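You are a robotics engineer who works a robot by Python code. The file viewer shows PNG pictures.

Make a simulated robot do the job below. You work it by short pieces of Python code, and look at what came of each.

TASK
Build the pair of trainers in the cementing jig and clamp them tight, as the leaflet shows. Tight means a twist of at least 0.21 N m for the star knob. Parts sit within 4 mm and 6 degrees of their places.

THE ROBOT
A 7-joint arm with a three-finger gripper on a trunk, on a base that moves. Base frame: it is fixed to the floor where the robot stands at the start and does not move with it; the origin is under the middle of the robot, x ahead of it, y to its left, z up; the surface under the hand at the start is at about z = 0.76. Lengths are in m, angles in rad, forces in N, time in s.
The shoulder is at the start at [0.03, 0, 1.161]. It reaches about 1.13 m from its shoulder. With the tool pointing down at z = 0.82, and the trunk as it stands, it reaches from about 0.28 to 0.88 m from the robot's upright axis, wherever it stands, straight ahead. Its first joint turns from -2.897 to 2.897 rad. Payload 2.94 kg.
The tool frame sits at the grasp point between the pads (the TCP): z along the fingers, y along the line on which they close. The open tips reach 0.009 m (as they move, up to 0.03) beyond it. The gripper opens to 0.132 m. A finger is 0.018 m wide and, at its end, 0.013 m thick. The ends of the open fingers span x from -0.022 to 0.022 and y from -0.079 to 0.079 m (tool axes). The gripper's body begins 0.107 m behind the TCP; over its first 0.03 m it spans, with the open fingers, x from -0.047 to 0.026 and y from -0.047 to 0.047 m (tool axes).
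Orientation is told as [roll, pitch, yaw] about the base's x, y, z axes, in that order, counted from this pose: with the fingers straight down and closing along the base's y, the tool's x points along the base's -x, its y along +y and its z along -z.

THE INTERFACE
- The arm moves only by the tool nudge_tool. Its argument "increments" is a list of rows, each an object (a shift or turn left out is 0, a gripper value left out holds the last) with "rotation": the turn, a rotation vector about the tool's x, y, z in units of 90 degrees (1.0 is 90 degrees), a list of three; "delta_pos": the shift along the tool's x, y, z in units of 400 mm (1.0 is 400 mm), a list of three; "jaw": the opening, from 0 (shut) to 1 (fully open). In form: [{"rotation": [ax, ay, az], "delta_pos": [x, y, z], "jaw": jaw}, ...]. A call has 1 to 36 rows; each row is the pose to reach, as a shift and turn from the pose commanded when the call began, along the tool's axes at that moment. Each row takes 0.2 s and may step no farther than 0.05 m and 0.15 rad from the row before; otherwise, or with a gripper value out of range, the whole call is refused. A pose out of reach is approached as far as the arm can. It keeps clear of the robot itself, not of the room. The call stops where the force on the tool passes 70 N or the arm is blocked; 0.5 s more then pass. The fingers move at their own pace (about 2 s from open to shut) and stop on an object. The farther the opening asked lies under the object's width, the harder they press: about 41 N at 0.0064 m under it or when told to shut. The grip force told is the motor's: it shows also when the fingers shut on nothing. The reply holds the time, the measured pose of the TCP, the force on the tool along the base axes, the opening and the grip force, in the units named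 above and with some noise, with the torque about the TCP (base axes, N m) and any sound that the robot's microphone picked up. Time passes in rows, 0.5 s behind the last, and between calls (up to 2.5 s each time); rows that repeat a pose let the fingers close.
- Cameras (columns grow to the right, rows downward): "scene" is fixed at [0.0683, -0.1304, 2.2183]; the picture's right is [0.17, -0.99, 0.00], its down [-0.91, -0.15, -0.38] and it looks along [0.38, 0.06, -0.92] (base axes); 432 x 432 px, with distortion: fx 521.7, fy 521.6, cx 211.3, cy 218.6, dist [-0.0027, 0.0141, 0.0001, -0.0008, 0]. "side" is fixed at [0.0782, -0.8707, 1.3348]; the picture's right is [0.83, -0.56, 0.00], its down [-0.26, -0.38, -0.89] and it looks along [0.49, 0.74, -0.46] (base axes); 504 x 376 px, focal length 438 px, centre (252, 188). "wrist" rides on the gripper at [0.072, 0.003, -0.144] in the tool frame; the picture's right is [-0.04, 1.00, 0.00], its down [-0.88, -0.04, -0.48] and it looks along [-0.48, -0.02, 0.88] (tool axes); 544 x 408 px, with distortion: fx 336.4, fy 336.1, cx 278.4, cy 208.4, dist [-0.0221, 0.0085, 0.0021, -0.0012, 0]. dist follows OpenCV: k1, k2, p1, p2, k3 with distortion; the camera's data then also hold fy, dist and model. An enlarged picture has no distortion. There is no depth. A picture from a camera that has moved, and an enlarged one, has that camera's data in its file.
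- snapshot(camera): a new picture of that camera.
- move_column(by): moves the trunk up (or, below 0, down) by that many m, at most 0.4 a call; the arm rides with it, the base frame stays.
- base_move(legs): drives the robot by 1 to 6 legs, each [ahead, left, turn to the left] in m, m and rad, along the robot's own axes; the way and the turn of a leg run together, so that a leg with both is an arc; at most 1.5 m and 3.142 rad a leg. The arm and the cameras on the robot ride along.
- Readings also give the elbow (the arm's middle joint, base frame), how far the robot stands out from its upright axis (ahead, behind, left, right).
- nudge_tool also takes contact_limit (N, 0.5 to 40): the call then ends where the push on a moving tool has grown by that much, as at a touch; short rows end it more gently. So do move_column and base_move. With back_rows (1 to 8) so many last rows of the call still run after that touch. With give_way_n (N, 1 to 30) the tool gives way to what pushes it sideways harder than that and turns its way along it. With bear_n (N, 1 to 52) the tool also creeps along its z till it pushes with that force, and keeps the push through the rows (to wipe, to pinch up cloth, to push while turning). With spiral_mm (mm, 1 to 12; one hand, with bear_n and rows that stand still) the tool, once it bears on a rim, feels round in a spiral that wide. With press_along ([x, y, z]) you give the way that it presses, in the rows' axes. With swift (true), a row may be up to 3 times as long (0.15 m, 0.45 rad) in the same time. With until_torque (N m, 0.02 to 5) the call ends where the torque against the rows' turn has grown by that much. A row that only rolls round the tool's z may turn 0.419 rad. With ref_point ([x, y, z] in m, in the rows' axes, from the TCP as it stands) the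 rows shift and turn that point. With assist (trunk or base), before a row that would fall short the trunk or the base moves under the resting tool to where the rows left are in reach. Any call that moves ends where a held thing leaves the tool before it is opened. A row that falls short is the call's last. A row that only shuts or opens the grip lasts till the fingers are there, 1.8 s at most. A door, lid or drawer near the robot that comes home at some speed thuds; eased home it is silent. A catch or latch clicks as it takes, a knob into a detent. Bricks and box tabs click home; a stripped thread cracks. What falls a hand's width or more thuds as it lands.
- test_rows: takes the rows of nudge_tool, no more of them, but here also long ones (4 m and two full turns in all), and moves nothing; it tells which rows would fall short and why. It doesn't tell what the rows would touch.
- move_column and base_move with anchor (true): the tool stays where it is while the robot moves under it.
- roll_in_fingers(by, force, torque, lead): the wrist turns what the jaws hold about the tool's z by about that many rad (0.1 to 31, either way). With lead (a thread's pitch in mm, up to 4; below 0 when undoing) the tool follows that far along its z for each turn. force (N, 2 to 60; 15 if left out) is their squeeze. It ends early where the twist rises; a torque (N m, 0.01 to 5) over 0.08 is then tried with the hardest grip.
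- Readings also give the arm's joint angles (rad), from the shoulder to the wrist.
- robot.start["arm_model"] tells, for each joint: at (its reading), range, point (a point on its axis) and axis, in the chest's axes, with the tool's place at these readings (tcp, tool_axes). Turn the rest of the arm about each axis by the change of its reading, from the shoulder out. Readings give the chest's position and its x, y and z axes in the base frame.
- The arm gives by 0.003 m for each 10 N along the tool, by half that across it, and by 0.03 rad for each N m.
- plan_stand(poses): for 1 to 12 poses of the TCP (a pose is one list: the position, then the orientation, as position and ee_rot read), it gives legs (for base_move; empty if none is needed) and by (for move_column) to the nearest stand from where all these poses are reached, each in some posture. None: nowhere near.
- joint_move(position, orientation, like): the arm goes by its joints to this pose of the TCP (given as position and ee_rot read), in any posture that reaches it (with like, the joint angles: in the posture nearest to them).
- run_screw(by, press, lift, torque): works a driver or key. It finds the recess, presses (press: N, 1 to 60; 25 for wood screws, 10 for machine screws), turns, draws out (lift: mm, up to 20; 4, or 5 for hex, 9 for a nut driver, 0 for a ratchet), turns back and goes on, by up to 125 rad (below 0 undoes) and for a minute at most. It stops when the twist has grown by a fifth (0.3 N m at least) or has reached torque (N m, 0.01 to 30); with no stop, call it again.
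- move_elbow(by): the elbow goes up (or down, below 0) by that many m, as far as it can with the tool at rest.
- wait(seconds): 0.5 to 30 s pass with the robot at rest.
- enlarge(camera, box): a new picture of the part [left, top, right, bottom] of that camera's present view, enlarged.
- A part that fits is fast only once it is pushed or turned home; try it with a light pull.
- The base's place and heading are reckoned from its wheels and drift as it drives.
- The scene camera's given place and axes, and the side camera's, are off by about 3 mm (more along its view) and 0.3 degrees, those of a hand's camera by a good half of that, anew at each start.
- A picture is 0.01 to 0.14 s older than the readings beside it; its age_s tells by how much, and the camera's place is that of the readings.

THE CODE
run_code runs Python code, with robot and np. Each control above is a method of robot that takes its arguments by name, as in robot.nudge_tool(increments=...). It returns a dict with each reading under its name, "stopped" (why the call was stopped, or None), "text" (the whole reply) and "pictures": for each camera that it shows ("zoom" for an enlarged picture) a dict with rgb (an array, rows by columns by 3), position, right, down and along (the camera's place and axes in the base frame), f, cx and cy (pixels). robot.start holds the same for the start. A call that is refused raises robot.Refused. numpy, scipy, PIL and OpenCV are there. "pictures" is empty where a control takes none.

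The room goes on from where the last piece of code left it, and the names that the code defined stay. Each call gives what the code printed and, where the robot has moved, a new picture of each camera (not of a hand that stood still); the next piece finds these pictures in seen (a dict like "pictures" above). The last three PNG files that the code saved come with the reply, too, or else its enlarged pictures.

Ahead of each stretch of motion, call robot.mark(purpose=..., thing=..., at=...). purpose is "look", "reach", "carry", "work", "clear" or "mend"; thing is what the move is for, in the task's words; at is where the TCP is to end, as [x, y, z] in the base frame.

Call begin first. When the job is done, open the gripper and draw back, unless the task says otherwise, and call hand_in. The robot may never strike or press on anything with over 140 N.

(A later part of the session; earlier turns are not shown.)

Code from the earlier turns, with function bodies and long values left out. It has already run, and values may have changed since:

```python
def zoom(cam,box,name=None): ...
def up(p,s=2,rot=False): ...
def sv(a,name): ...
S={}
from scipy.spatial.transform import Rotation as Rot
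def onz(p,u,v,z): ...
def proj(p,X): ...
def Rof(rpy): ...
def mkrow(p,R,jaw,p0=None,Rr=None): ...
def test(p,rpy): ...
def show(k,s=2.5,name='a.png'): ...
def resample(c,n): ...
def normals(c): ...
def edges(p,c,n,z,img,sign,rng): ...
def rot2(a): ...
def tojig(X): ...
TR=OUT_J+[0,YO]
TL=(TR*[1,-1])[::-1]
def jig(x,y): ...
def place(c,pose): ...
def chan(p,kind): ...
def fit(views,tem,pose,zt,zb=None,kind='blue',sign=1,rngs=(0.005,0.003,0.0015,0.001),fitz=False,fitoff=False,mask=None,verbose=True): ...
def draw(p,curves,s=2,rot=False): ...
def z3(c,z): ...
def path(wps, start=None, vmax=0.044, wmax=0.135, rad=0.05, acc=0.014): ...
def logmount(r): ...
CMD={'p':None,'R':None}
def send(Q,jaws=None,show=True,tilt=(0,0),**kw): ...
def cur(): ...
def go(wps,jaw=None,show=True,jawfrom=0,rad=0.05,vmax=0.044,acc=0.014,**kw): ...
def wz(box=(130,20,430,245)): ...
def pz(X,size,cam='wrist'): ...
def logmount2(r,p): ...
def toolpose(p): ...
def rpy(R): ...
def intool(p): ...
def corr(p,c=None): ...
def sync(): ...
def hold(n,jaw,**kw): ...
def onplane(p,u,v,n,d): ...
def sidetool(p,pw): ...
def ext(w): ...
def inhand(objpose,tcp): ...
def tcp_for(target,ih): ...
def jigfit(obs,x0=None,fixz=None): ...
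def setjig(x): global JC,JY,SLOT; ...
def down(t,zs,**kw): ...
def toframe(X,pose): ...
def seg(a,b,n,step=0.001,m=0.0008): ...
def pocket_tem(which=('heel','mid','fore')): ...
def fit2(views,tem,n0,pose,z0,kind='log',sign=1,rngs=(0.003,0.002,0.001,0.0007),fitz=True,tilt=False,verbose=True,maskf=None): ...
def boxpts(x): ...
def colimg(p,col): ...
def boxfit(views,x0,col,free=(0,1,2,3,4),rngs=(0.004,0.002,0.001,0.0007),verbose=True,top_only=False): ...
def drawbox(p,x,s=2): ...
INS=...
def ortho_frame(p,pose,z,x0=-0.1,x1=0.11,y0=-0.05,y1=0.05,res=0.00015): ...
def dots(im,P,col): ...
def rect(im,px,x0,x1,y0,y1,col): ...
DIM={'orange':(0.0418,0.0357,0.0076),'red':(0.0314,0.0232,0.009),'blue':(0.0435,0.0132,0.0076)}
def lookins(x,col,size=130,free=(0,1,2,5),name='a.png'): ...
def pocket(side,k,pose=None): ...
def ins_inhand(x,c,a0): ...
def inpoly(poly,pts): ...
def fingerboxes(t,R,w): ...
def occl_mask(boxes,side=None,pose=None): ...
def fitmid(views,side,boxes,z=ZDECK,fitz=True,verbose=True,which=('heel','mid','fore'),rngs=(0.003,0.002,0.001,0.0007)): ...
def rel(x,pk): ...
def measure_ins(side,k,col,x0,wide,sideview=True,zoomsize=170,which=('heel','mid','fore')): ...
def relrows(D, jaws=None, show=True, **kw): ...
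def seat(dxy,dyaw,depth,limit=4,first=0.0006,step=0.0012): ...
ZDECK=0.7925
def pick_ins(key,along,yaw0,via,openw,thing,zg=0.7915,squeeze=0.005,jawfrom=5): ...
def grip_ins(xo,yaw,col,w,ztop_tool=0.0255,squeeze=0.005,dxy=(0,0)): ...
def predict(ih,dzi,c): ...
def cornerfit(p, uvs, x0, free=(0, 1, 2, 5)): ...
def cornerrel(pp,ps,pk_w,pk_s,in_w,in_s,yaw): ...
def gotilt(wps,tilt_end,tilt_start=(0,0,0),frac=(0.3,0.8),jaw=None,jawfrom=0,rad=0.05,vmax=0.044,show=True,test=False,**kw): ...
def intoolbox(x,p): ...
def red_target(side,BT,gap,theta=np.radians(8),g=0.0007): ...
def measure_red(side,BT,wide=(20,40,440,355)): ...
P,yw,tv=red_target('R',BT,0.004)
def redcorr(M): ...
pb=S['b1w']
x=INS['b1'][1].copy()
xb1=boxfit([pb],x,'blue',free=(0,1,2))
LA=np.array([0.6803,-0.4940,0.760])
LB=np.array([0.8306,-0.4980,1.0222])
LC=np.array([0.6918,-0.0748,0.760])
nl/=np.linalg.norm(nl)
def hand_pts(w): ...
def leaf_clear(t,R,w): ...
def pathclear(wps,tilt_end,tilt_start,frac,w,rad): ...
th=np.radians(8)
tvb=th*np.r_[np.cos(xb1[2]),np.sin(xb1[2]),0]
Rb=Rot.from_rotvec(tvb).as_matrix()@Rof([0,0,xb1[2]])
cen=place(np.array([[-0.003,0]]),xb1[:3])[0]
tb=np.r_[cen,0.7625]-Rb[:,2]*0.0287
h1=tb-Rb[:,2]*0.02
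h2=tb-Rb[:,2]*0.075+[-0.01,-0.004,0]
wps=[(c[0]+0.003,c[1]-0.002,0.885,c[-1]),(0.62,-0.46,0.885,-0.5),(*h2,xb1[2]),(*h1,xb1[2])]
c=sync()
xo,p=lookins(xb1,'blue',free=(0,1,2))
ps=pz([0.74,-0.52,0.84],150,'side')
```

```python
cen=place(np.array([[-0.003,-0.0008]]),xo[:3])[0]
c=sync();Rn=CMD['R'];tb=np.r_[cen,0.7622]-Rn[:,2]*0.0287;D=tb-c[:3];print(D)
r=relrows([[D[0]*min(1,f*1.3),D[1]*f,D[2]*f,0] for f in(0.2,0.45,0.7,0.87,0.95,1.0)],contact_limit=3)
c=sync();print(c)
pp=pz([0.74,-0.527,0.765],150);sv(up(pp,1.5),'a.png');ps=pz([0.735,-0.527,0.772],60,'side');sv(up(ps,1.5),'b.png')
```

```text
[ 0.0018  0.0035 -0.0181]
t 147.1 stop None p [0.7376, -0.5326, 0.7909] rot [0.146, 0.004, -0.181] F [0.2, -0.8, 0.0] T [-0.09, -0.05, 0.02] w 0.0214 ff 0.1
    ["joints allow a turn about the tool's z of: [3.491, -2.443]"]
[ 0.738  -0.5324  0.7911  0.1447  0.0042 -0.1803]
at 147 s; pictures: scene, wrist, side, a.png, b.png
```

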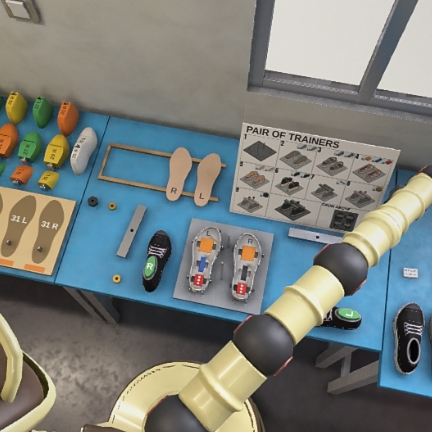

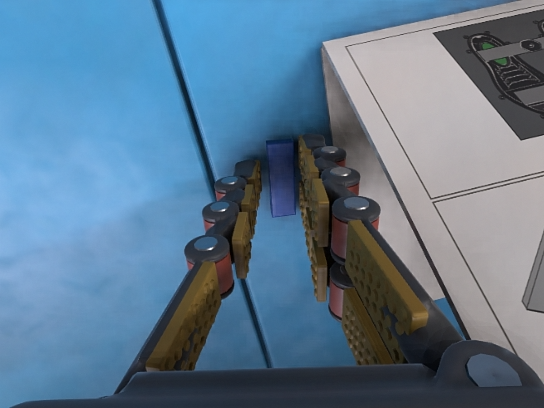

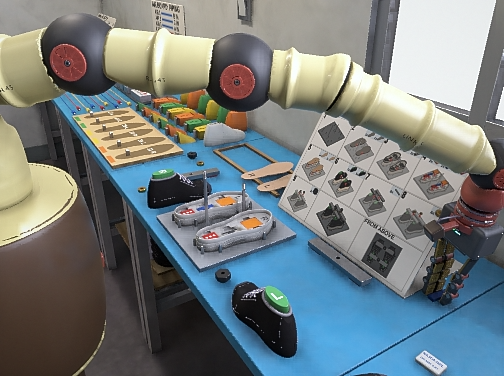

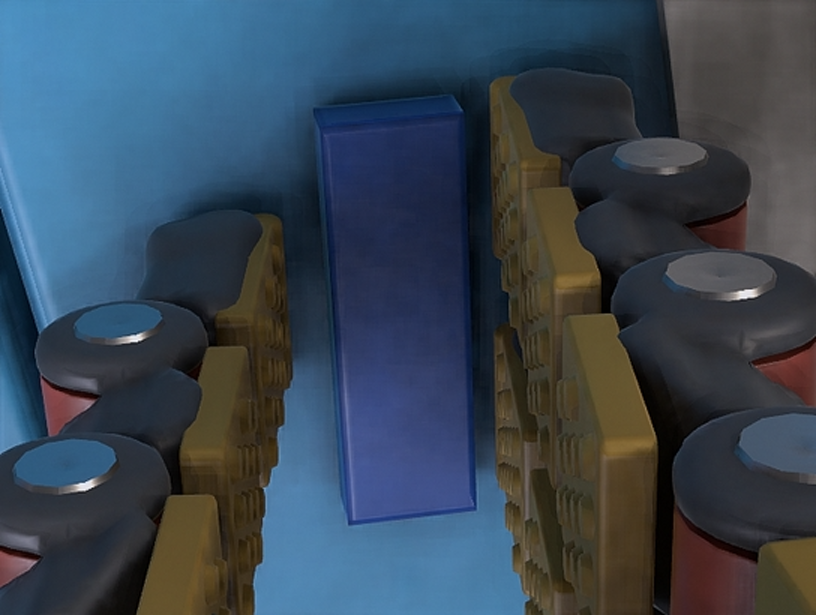

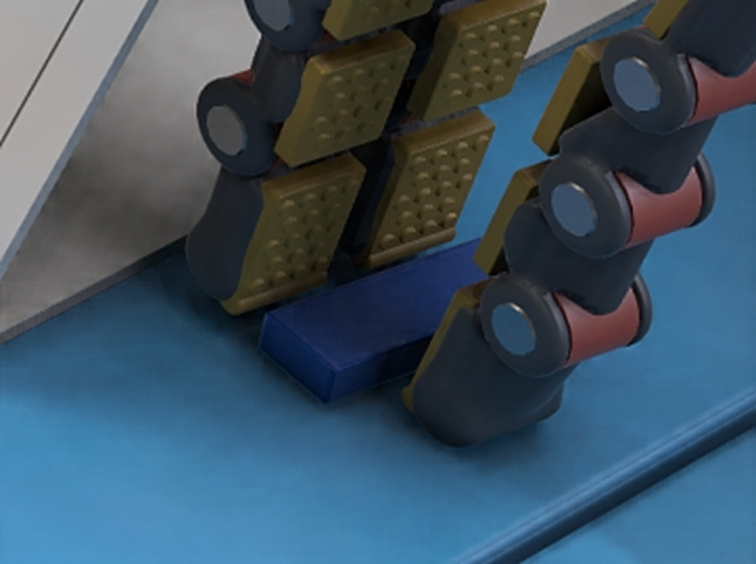

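```python
r=relrows([[0,0.0003,-0.0007,0],[0,0.0005,-0.0012,0],[0,0.0005,-0.0012,0],[0,0.0005,-0.0012,0]],0.009)
c=sync();print(c)
pp=pz([0.74,-0.527,0.765],150);sv(up(pp,2),'a.png');ps=pz([0.735,-0.527,0.772],60,'side');sv(up(ps,1.5),'b.png')
```

```text
t 148.7 stop None p [0.7386, -0.5319, 0.7904] rot [0.137, 0.001, -0.179] F [0.5, 0.2, 0.9] T [0.0, -0.03, 0.02] w 0.0145 ff 25.0
    ['mean force: [0.42, 0.13, 1.47]', "joints allow a turn about the tool's z of: [3.491, -2.443]"]
[ 0.7375 -0.5305  0.7898  0.139   0.0016 -0.1794]
at 149 s; pictures: scene, wrist, side, a.png, b.png
```

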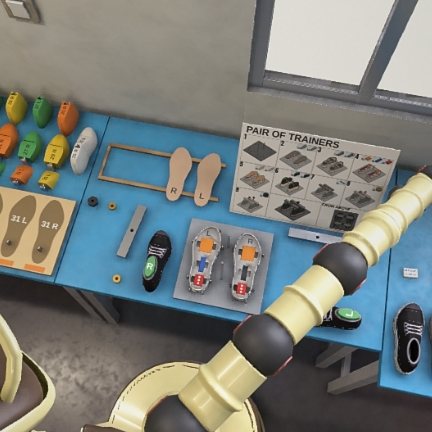

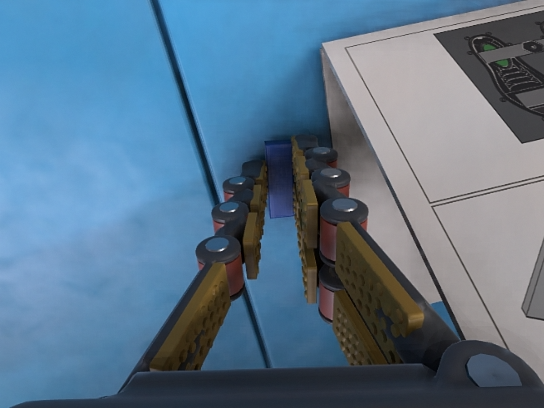

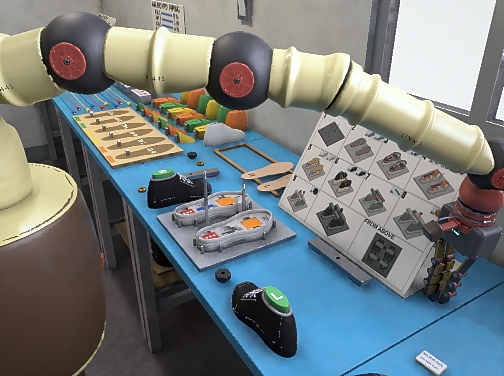

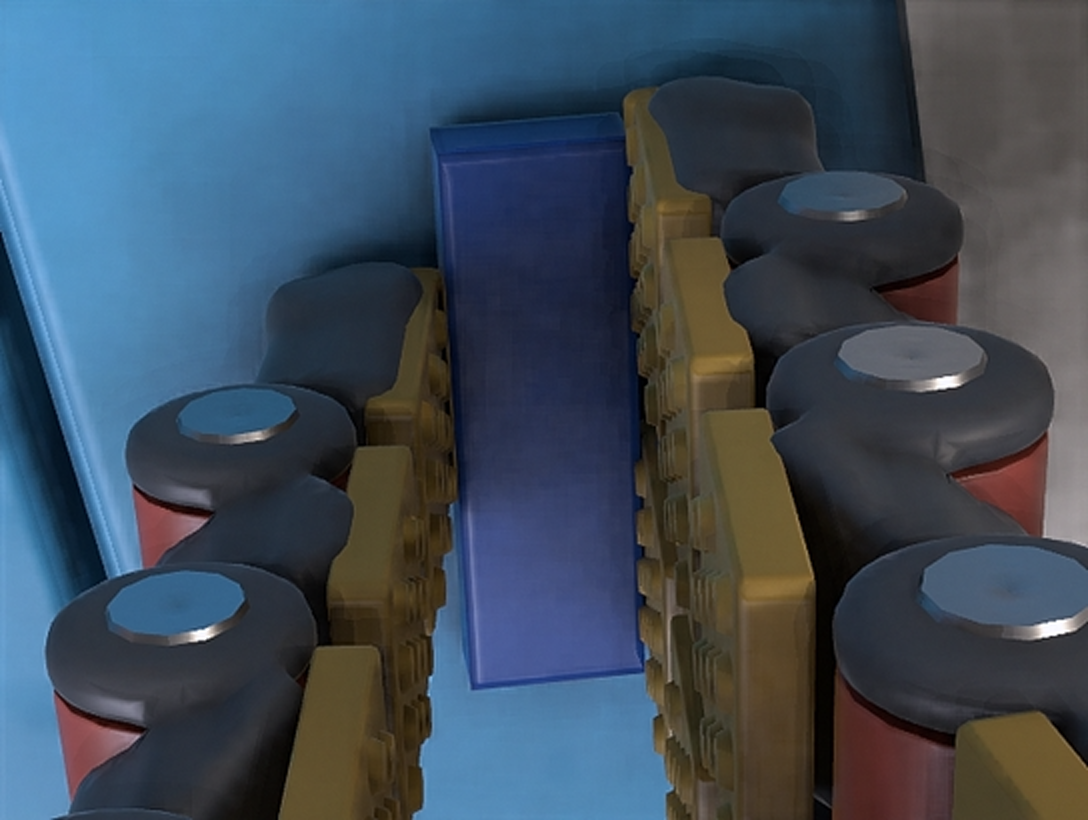

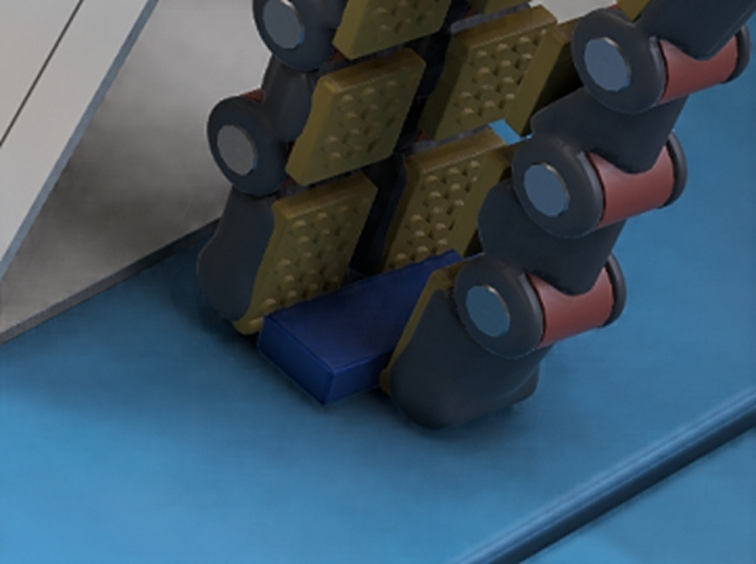

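```python
print((proj(pp,boxpts(xo))*2).round())
xb,e=cornerfit(pp,{0:(643/2,673/2),1:(472/2,689/2),6:(430/2,127/2),7:(617/2,113/2)},np.r_[xo[:5],0.766,0.0072]);print(xb,e)
BT=intoolbox(xb,pp);print(BT*1000)
def blue_target(BT,gap):
    pk=pocket('R','mid');R=Rof([0,0,0]);ax=R@(BT[4]-BT[7]);yw=pk[2]-np.arctan2(ax[1],ax[0]);R=Rof([0,0,yw])
    B=BT@R.T;cen=B[4:].mean(0)*0.8+B[:4].mean(0)*0.2
    return np.r_[pk[:2]-cen[:2],ZDECK+gap-B[4:,2].min()],yw
P,yw=blue_target(BT,0.003);print(P,yw)
c=sync();Rn=CMD['R'];h2=c[:3]-Rn[:,2]*0.075+[-0.012,-0.008,0]
wps=[(*h2,c[-1]),(0.63,-0.50,0.885,c[-1]),(P[0],P[1],0.88,yw),(P[0],P[1],P[2],yw)]
print(pathclear(wps,(0,0,0),tvb,(0.3,0.7),0.0145,[0.02,0.05,0.03]))
```

```text
[[660. 676.]
 [487. 693.]
 [462. 161.]
 [655. 147.]
 [644. 634.]
 [477. 650.]
 [451. 131.]
 [637. 118.]]
[ 0.7409 -0.5275 -0.185   0.0436  0.0139  0.7658  0.0072] 0.4963928290130184
[[-24.6238   7.0271  25.0886]
 [-24.5457  -6.7386  23.1628]
 [ 19.0536  -6.5058  23.2661]
 [ 18.9755   7.26    25.1919]
 [-24.6353   6.0295  32.2192]
 [-24.5573  -7.7362  30.2933]
 [ 19.042   -7.5034  30.3966]
 [ 18.9639   6.2623  32.3225]]
[ 0.4995 -0.1466  0.8278] -0.030659724987172277
[9, 14, 24, 22, 53, 78, 92, 105, 119, 132, 145, 159, 172, 183, 179, 173, 170]
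at 149 s; pictures: none, as the robot has not moved
```

```python
robot.mark(purpose='carry',thing='blue shank',at=[P[0],P[1],P[2]-0.006])
r=gotilt(wps,(0,0,0),tilt_start=tvb,frac=(0.3,0.7),rad=[0.02,0.05,0.03])
c=sync();print(c)
pw=corr(wz((140,20,420,230)));B3=BT@pw['R'].T+pw['tcp'];pp=pz(B3.mean(0),150)
B=fingerboxes(pw['tcp'],pw['R'],0.0145)+[B3];pm,zm=fitmid([pw,pp],'R',B);pk=pocket('R','mid',pm)
print((np.c_[toframe(B3,pk),B3[:,2]-zm]*1000).round(2));print((proj(pp,B3)*2).round())
sv(up(pp,2),'a.png');ps=pz(np.r_[pk[:2]-[0.008,0],0.798],50,'side');sv(up(ps,2),'b.png')
```

```text
t 153.3 stop None p [0.5018, -0.1473, 0.827] rot [0.002, -0.002, -0.03] F [-0.9, 1.0, -0.2] T [0.02, 0.01, 0.02] w 0.0145 ff 24.9
    ["joints allow a turn about the tool's z of: [3.142, -2.793]"]
[ 0.501  -0.1476  0.8266  0.0031 -0.0033 -0.0315]
fit2 [ 0.5176 -0.1476 -0.0336] z 0.7930 slope 0.0000 rms 0.08mm n=110/796
[[ 23.44   6.53   8.64]
 [ 23.39  -7.25  10.52]
 [-20.21  -7.11  10.28]
 [-20.16   6.66   8.39]
 [ 23.48   5.55   1.5 ]
 [ 23.42  -8.22   3.39]
 [-20.17  -8.08   3.14]
 [-20.12   5.69   1.26]]
[[651. 676.]
 [478. 693.]
 [448. 161.]
 [641. 146.]
 [635. 633.]
 [468. 650.]
 [438. 132.]
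 [624. 117.]]
at 153 s; pictures: scene, wrist, side, a.png, b.png
```

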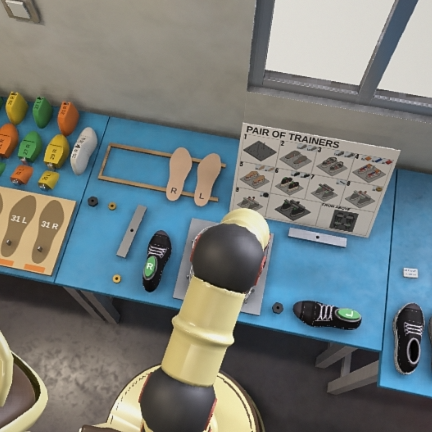

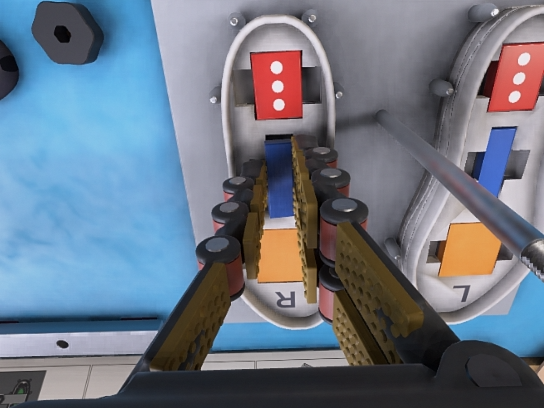

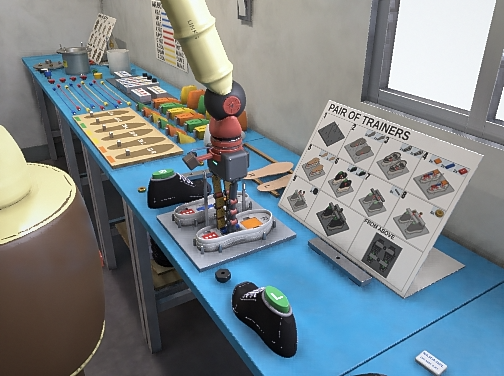

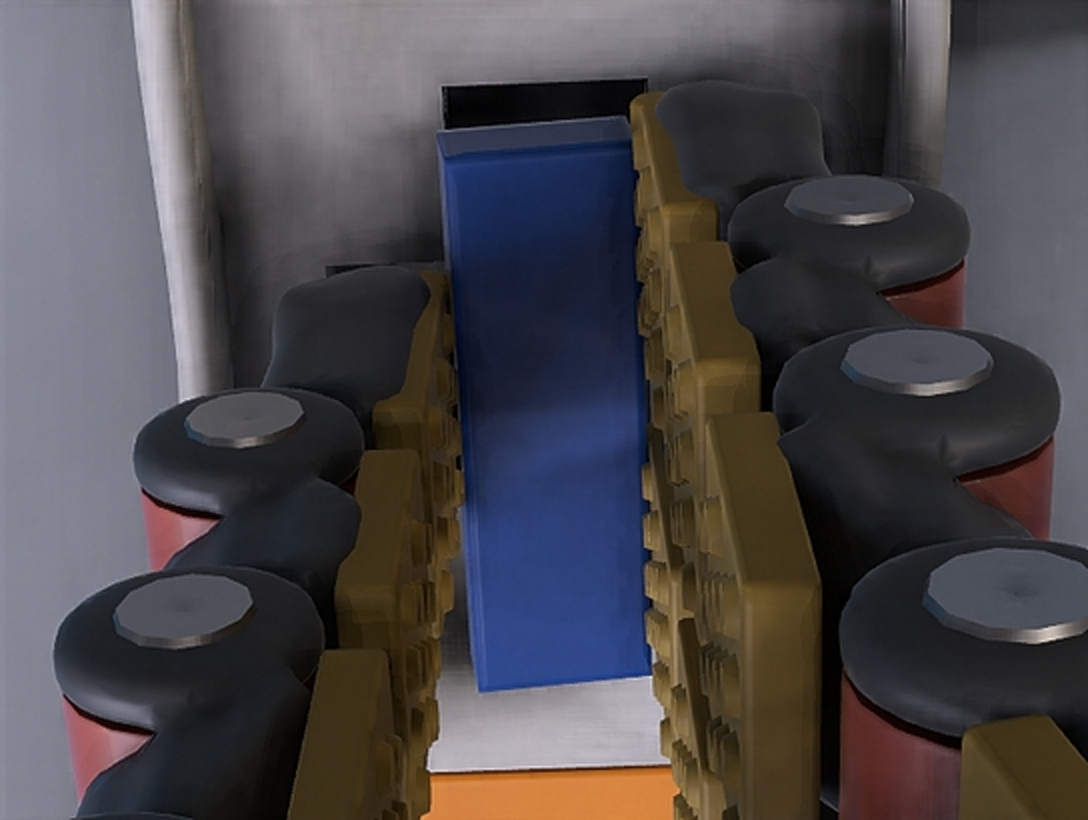

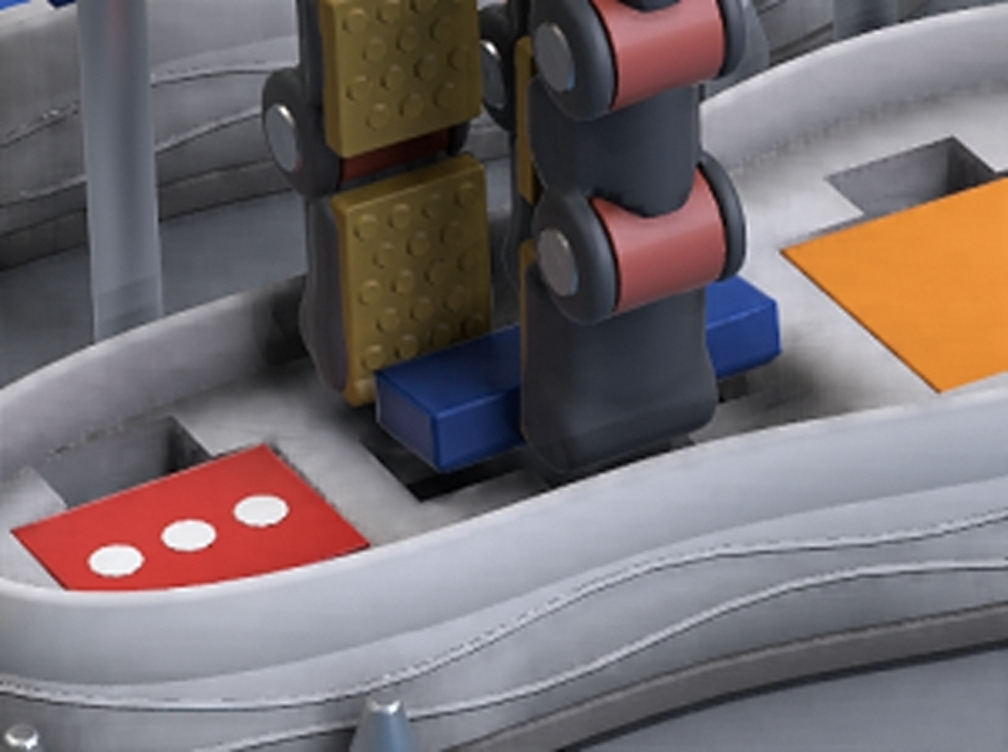

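```python
cr=cornerrel(pp,ps,[(442,87),(648,79)],[(420,501),(360,440)],[(437,132),(625,117)],[(442,472),(378,425)],pk[2]);print(cr)
dx=-((cr[:,0].mean()-0.6)+1.63)/2;dy=-((cr[:,1].mean()+0.2)+(-1.07))/2;print(dx,dy)
assert abs(dx+1.6)<0.7 and abs(dy-1.07)<0.6
d=rot2(pk[2])@np.array([dx,dy])/1000
r=relrows([[d[0],d[1],0,0]]+[[d[0],d[1],-z,0] for z in(0.0005,0.0015,0.0027,0.0039,0.0051,0.0063,0.0075)],contact_limit=3.5)
c=sync();print(c)
def blue_look():
    global pp,ps,pk
    pw=corr(wz((140,20,420,230)));B3=BT@pw['R'].T+pw['tcp'];pp=pz(B3.mean(0),150)
    B=fingerboxes(pw['tcp'],pw['R'],0.0145)+[B3];pm,zm=fitmid([pw,pp],'R',B);pk=pocket('R','mid',pm)
    print((np.c_[toframe(B3[4:],pk),B3[4:,2]-zm]*1000).round(2))
    sv(up(pp,1.5),'a.png');ps=pz(np.r_[pk[:2]-[0.008,0],0.798],50,'side');sv(up(ps,1.5),'b.png')
blue_look()
```

```text
[[ 2.5145 -0.444   3.1582]
 [ 1.7366 -1.7688  2.5188]]
-1.5777865462443785 0.9881853542827848
t 155.6 stop stopped in row 8: the force on the tool changed by as much as was asked; the commanded pose now lies on the row's line, as far along as the tool got p [0.4992, -0.1475, 0.824] rot [0.0, -0.002, -0.03] F [-0.6, -0.3, 1.4] T [0.02, 0.02, -0.01] w 0.0145 ff 25.0
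    ["joints allow a turn about the tool's z of: [3.142, -2.793]", "stopped in row 8: the force on the tool changed by as much as was asked; the commanded pose now lies on the row's line, as far along as the tool got"]
[ 0.499  -0.1463  0.8226  0.0021 -0.001  -0.0318]
fit2 [ 0.5175 -0.1473 -0.0326] z 0.7927 slope 0.0000 rms 0.09mm n=90/796
[[ 21.54   6.52  -2.31]
 [ 21.47  -7.25  -0.42]
 [-22.13  -7.05  -0.56]
 [-22.06   6.72  -2.46]]
at 156 s; pictures: scene, wrist, side, a.png, b.png
```

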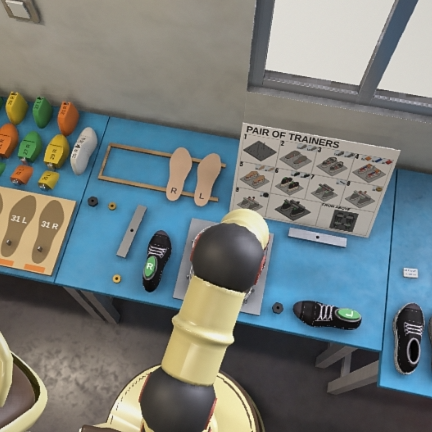

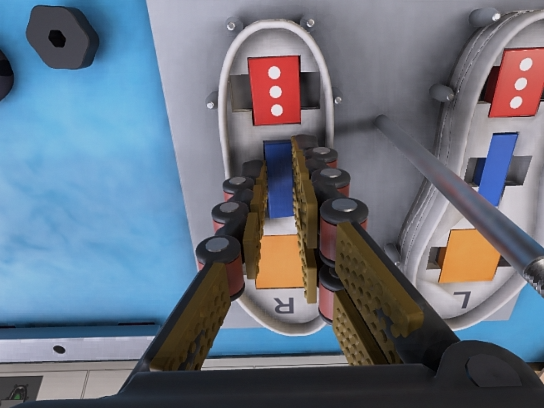

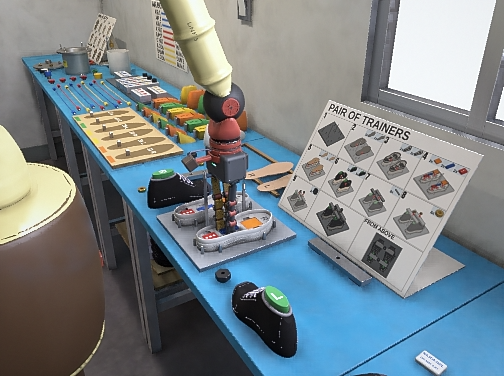

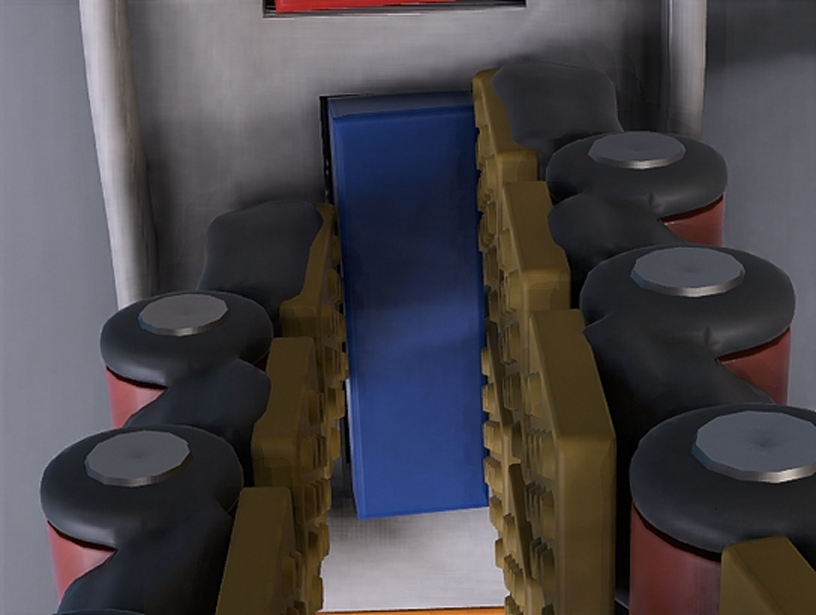

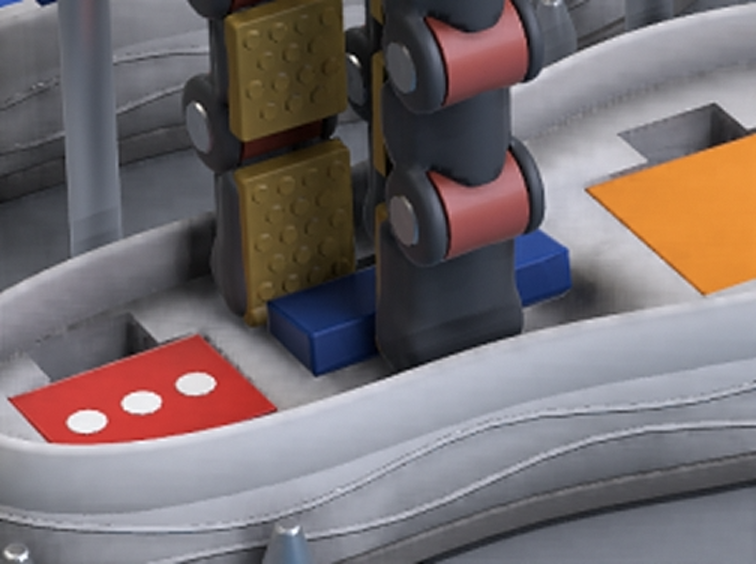

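```python
robot.mark(purpose='clear',thing='blue shank',at=[c[0],c[1],0.87])
r=relrows([[0,0,0.0003,0]]*2,0.019)
S['i2']=corr(wz((190,100,370,235)));show('i2',1.5,'a.png');ps=pz(np.r_[pk[:2]-[0.008,0],0.798],50,'side');sv(up(ps,1.5),'b.png')
```

```text
t 156.5 stop None p [0.4994, -0.1469, 0.8235] rot [0.0, 0.0, -0.03] F [-0.3, 1.2, 1.4] T [-0.01, 0.01, 0.04] w 0.0199 ff 0.3
    ["joints allow a turn about the tool's z of: [3.142, -2.793]"]
at 157 s; pictures: scene, wrist, side, a.png, b.png
```

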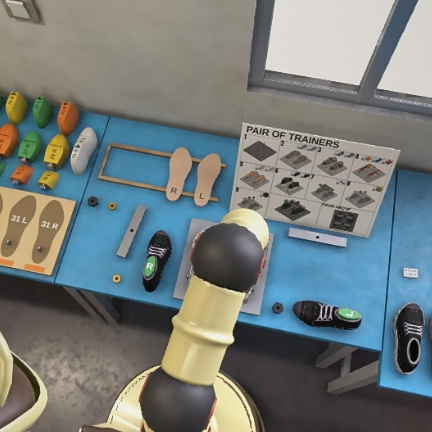

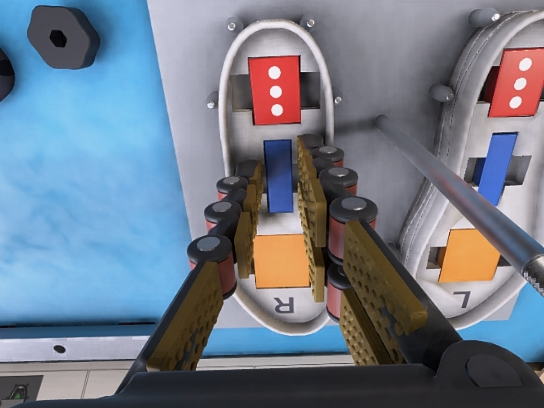

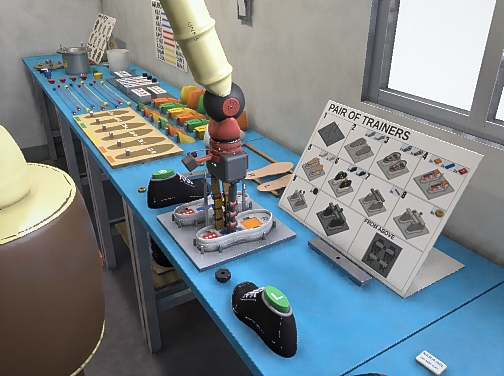

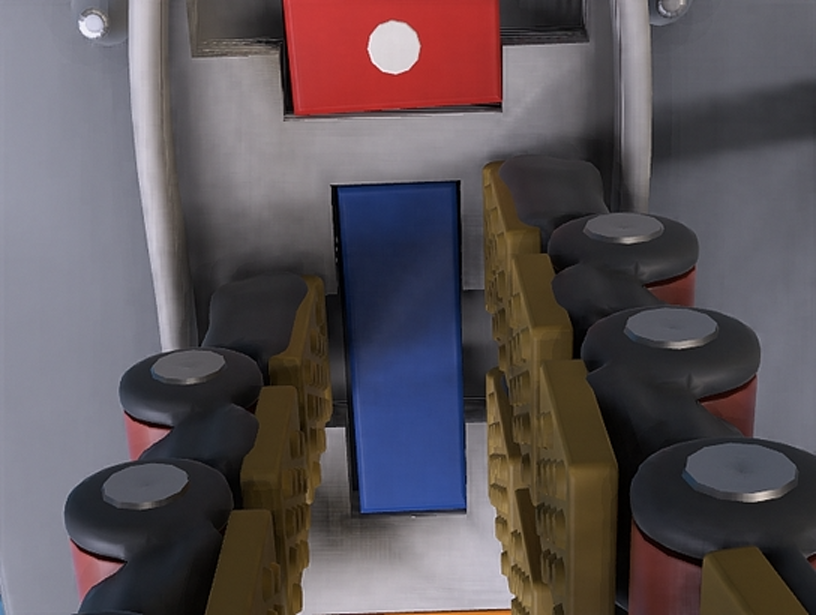

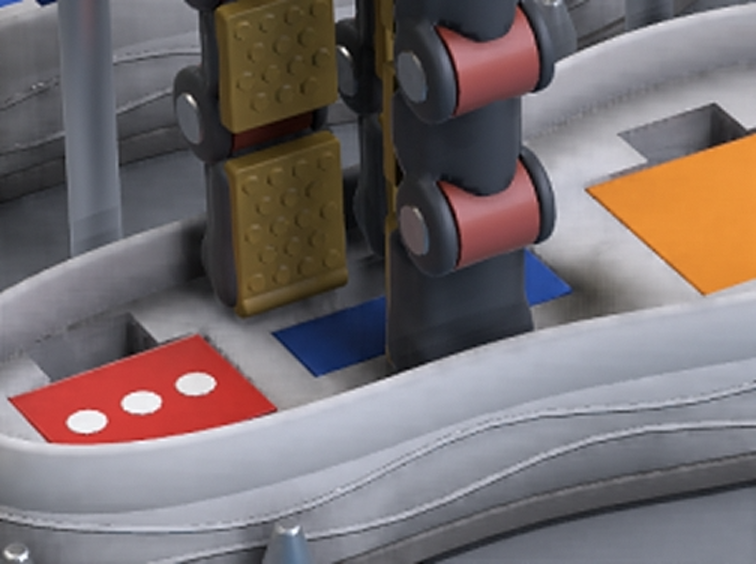

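```python
def offs(T_,d): return resample(T_+normals(T_)*d,240)
sU2=corr(zoom('scene',[150,130,240,220]))
iR,_,oR_=fit([sU2],offs(TR,-0.0045),[0.787,0.105,-0.04],0.7675,0.7655,fitoff=True)
iL,_,oL_=fit([sU2],offs(TL,-0.0045),[0.783,0.014,-0.04],0.7675,0.7655,fitoff=True)
TI={'R':offs(TR,-0.0045),'L':offs(TL,-0.0045)}
iR=iR+[0.0005,-0.002,0];iL=iL+[0.0005,-0.0015,0]
g=place(np.array([[-0.024,0.0003]]),iR)[0];yaw=iR[2]+0.03
c=sync()
robot.mark(purpose='reach',thing='right insole',at=[g[0],g[1],0.797])
r=go([(c[0],c[1],0.985,c[-1]),(0.57,-0.02,0.985,yaw),(g[0],g[1],0.89,yaw),(g[0],g[1],0.815,yaw)],rad=[0.03,0.08,0.05],jaw=0.062,jawfrom=7)
print(sync())
S['n1']=corr(wz((80,0,480,330)));S['n1s']=pz([g[0],g[1],0.775],84,'side');S['j14s']=zoom('side',[160,180,290,277])
f=fit([S['n1']],TI['R'],iR,0.770,0.768,fitoff=True);f2=fit([S['n1']],TI['R'],iR,0.770,0.768,fitz=True,fitoff=True)
sv(draw(S['n1'],[(z3(place(offs(TI['R'],f[2]),f[0]),0.770),(255,0,0))],2),'a.png');show('n1s',1.5,'b.png');show('j14s',2,'c.png')
```

```text
fit [ 0.787   0.1046 -0.0354] dz 0.0000 off 0.0006 rms 0.12mm n=127
fit [ 0.7836  0.0161 -0.0387] dz 0.0000 off 0.0006 rms 0.12mm n=126
t 161.1 stop None p [0.7633, 0.103, 0.817] rot [-0.001, -0.006, -0.002] F [-0.1, 0.6, 0.8] T [-0.01, 0.02, -0.01] w 0.062 ff 0.1
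    ["joints allow a turn about the tool's z of: [2.618, -3.142]"]
[ 0.7624  0.1042  0.8169  0.0005 -0.0044 -0.0024]
fit [ 0.7871  0.1008 -0.0409] dz 0.0000 off 0.0004 rms 0.11mm n=121
fit [ 0.7877  0.101  -0.0367] dz -0.0021 off 0.0008 rms 0.12mm n=118
at 161 s; pictures: scene, wrist, side, a.png, b.png, c.png
```

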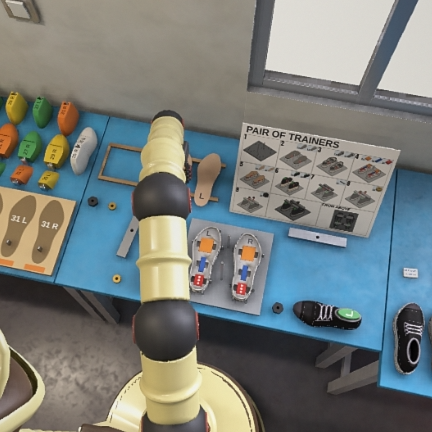

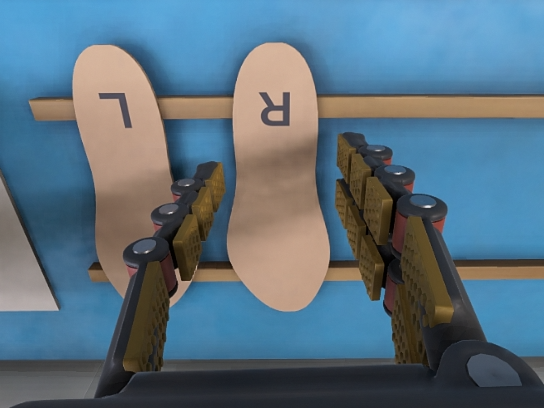

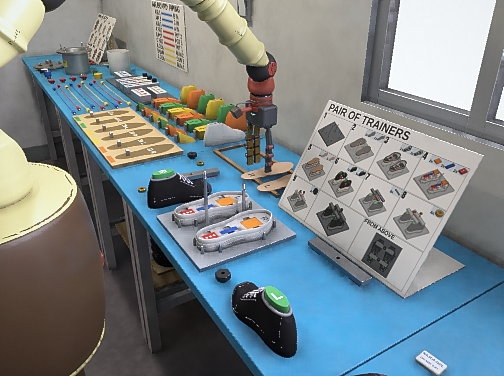

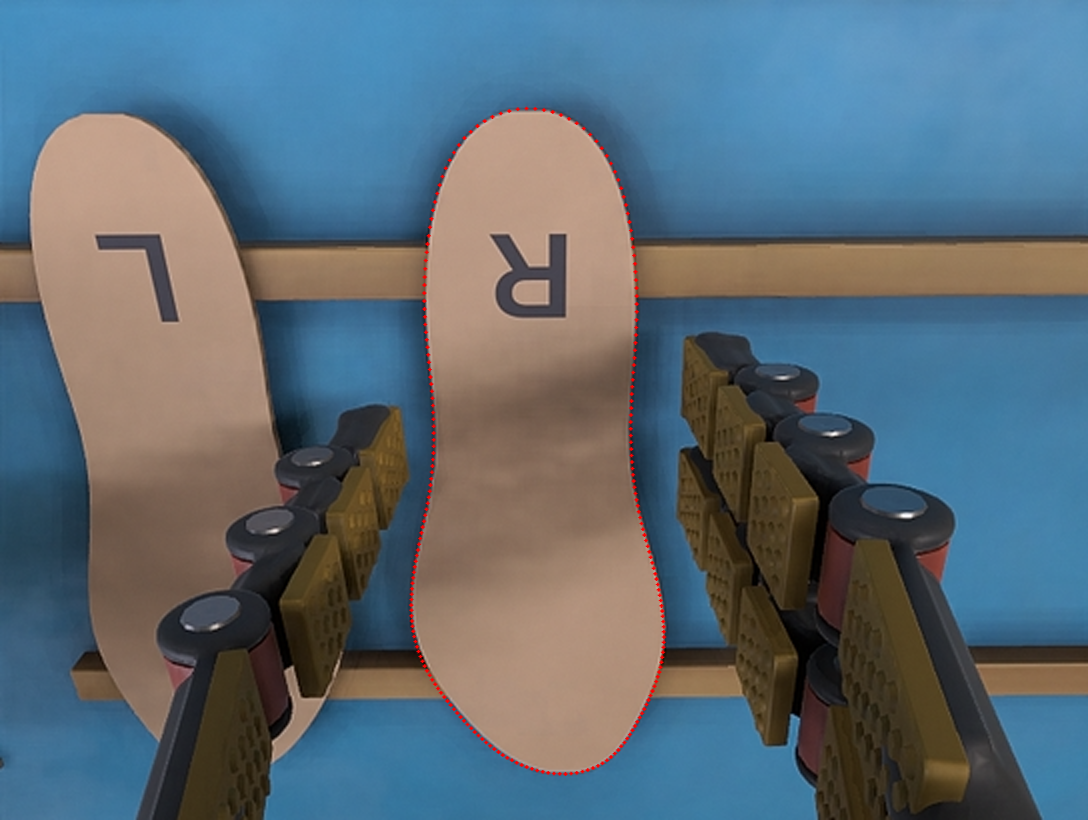

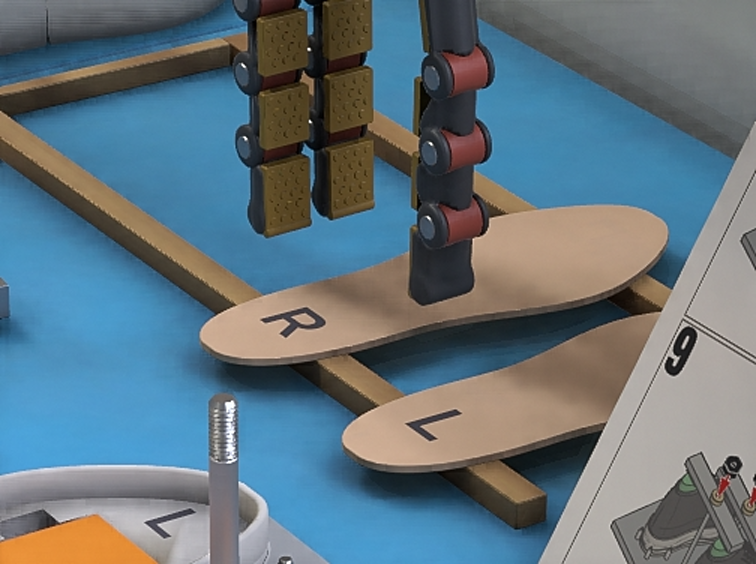

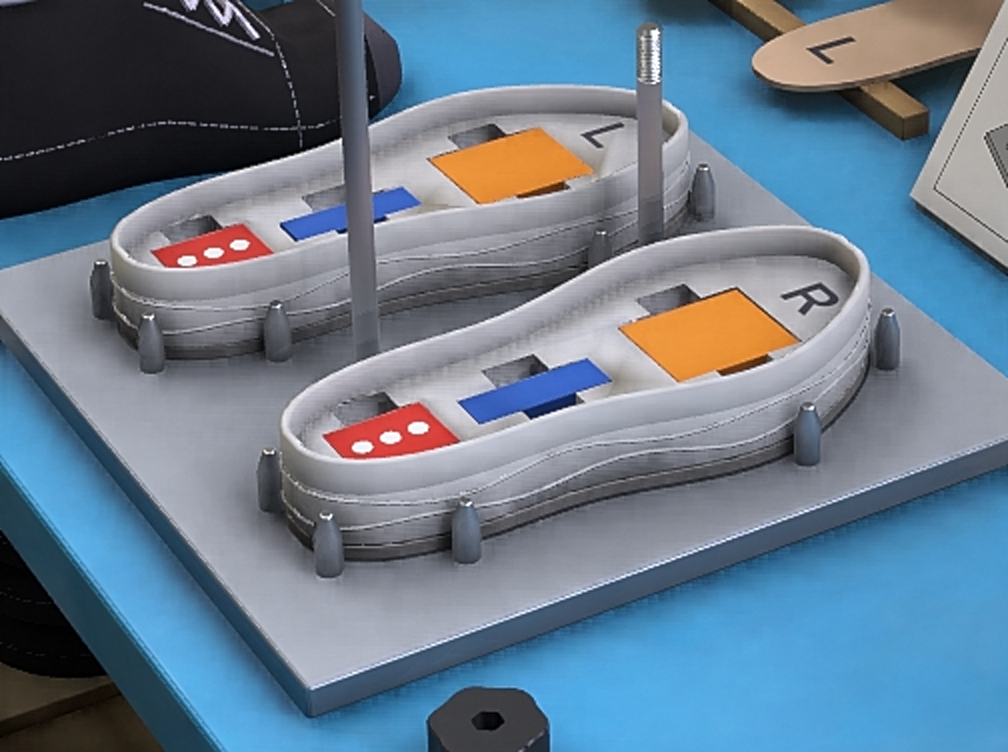

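```python
TI={'R':offs(TR,-0.0040),'L':offs(TL,-0.0040)}
iRw=fit([S['n1']],TI['R'],iR,0.770,0.768)[0]
g=place(np.array([[-0.025,0.0006]]),iRw)[0];yaw=iRw[2]+0.033
r=go([(g[0],g[1],0.7958,yaw)],jaw=0.058)
c=sync();print(c)
S['n2']=corr(wz((80,0,480,350)));f=fit([S['n2']],TI['R'],iRw,0.770,0.768,fitz=True);print('top in tool',c[2]-0.770-f[1])
S['n2s']=pz([g[0],g[1],0.772],45,'side');show('n2s',2,'b.png')
```

```text
fit [ 0.7871  0.1011 -0.0342] dz 0.0000 off 0.0000 rms 0.10mm n=101
t 162.3 stop None p [0.7626, 0.1003, 0.7956] rot [-0.001, 0.002, -0.002] F [0.8, -0.6, 0.5] T [0.0, -0.01, 0.0] w 0.0579 ff 0.1
    ["joints allow a turn about the tool's z of: [2.793, -3.142]"]
[ 0.7637  0.102   0.7965 -0.0013  0.0027 -0.0019]
fit [ 0.7886  0.1004 -0.0386] dz -0.0006 off 0.0000 rms 0.11mm n=111
top in tool 0.027091719709276908
at 162 s; pictures: scene, wrist, side, b.png
```

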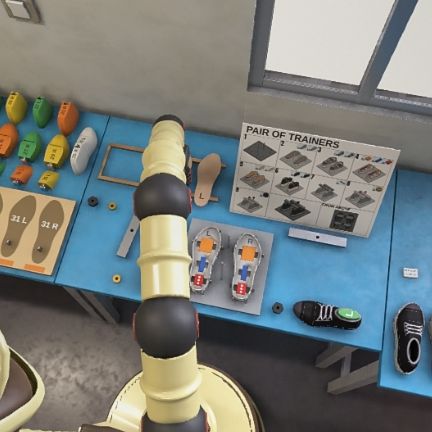

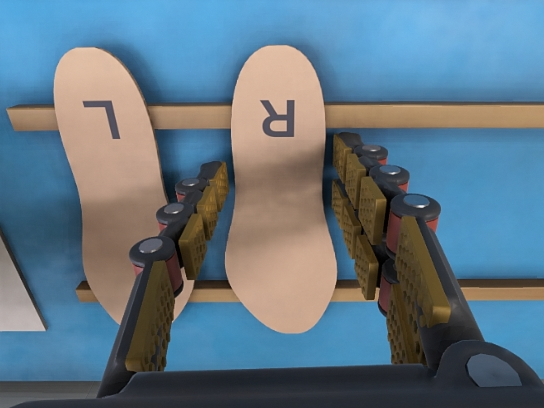

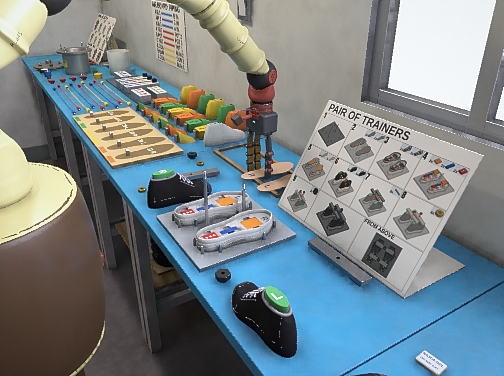

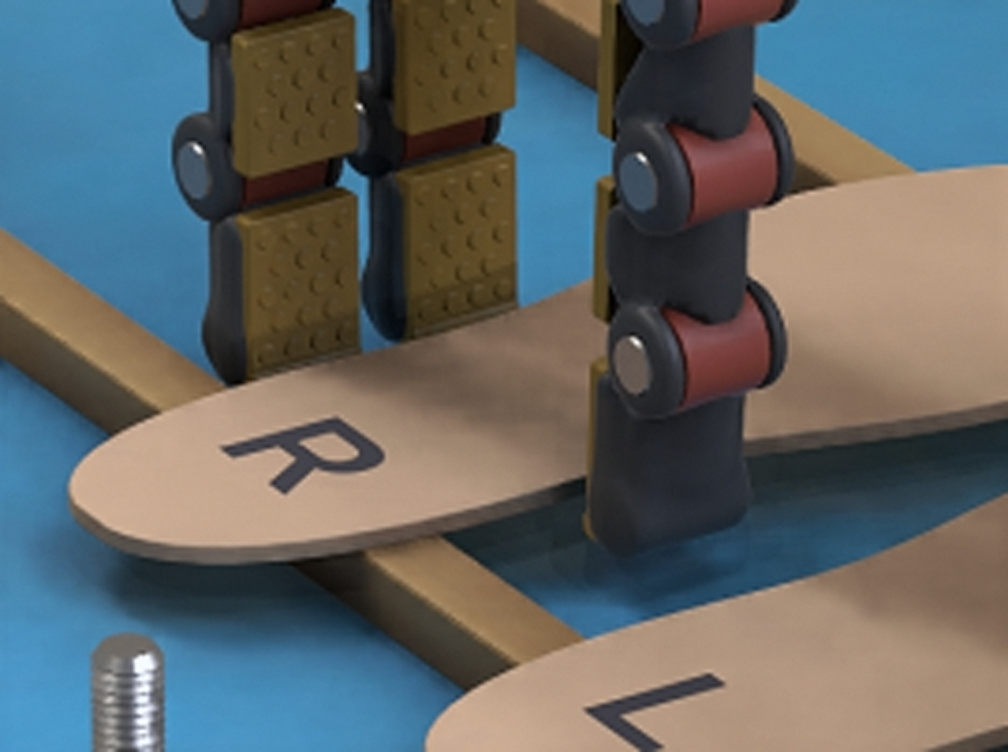

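```python
r=relrows([[0,-0.0004,0.0003,0]]*3,0.0465)
c=sync();print(c)
S['n3']=corr(wz((80,0,480,350)));S['n3a']=corr(wz((160,30,400,210)));S['n3b']=corr(wz((160,170,400,350)))
f=fit([S['n3a'],S['n3b']],TI['R'],f[0],0.770,0.768,fitz=True);print('top in tool',c[2]-0.770-f[1])
S['n3s']=pz([g[0],g[1],0.772],45,'side');show('n3s',2,'b.png')
sv(np.vstack([draw(S[k],[(z3(place(TI['R'],f[0]),0.770+f[1]),(255,0,0))],1.5) for k in('n3a','n3b')]),'a.png')
```

```text
t 163.7 stop None p [0.7647, 0.1002, 0.7961] rot [-0.005, 0.001, -0.001] F [0.6, 0.8, 0.1] T [0.01, -0.01, 0.04] w 0.0509 ff 18.7
    ['mean force: [-0.23, 0.17, -0.02]', "joints allow a turn about the tool's z of: [2.793, -3.142]"]
[ 0.7641  0.1022  0.7956 -0.0032  0.0033 -0.0013]
fit [ 0.7894  0.1009 -0.036 ] dz -0.0022 off 0.0000 rms 0.14mm n=134
top in tool 0.027751874103389768
at 164 s; pictures: scene, wrist, side, b.png, a.png
```

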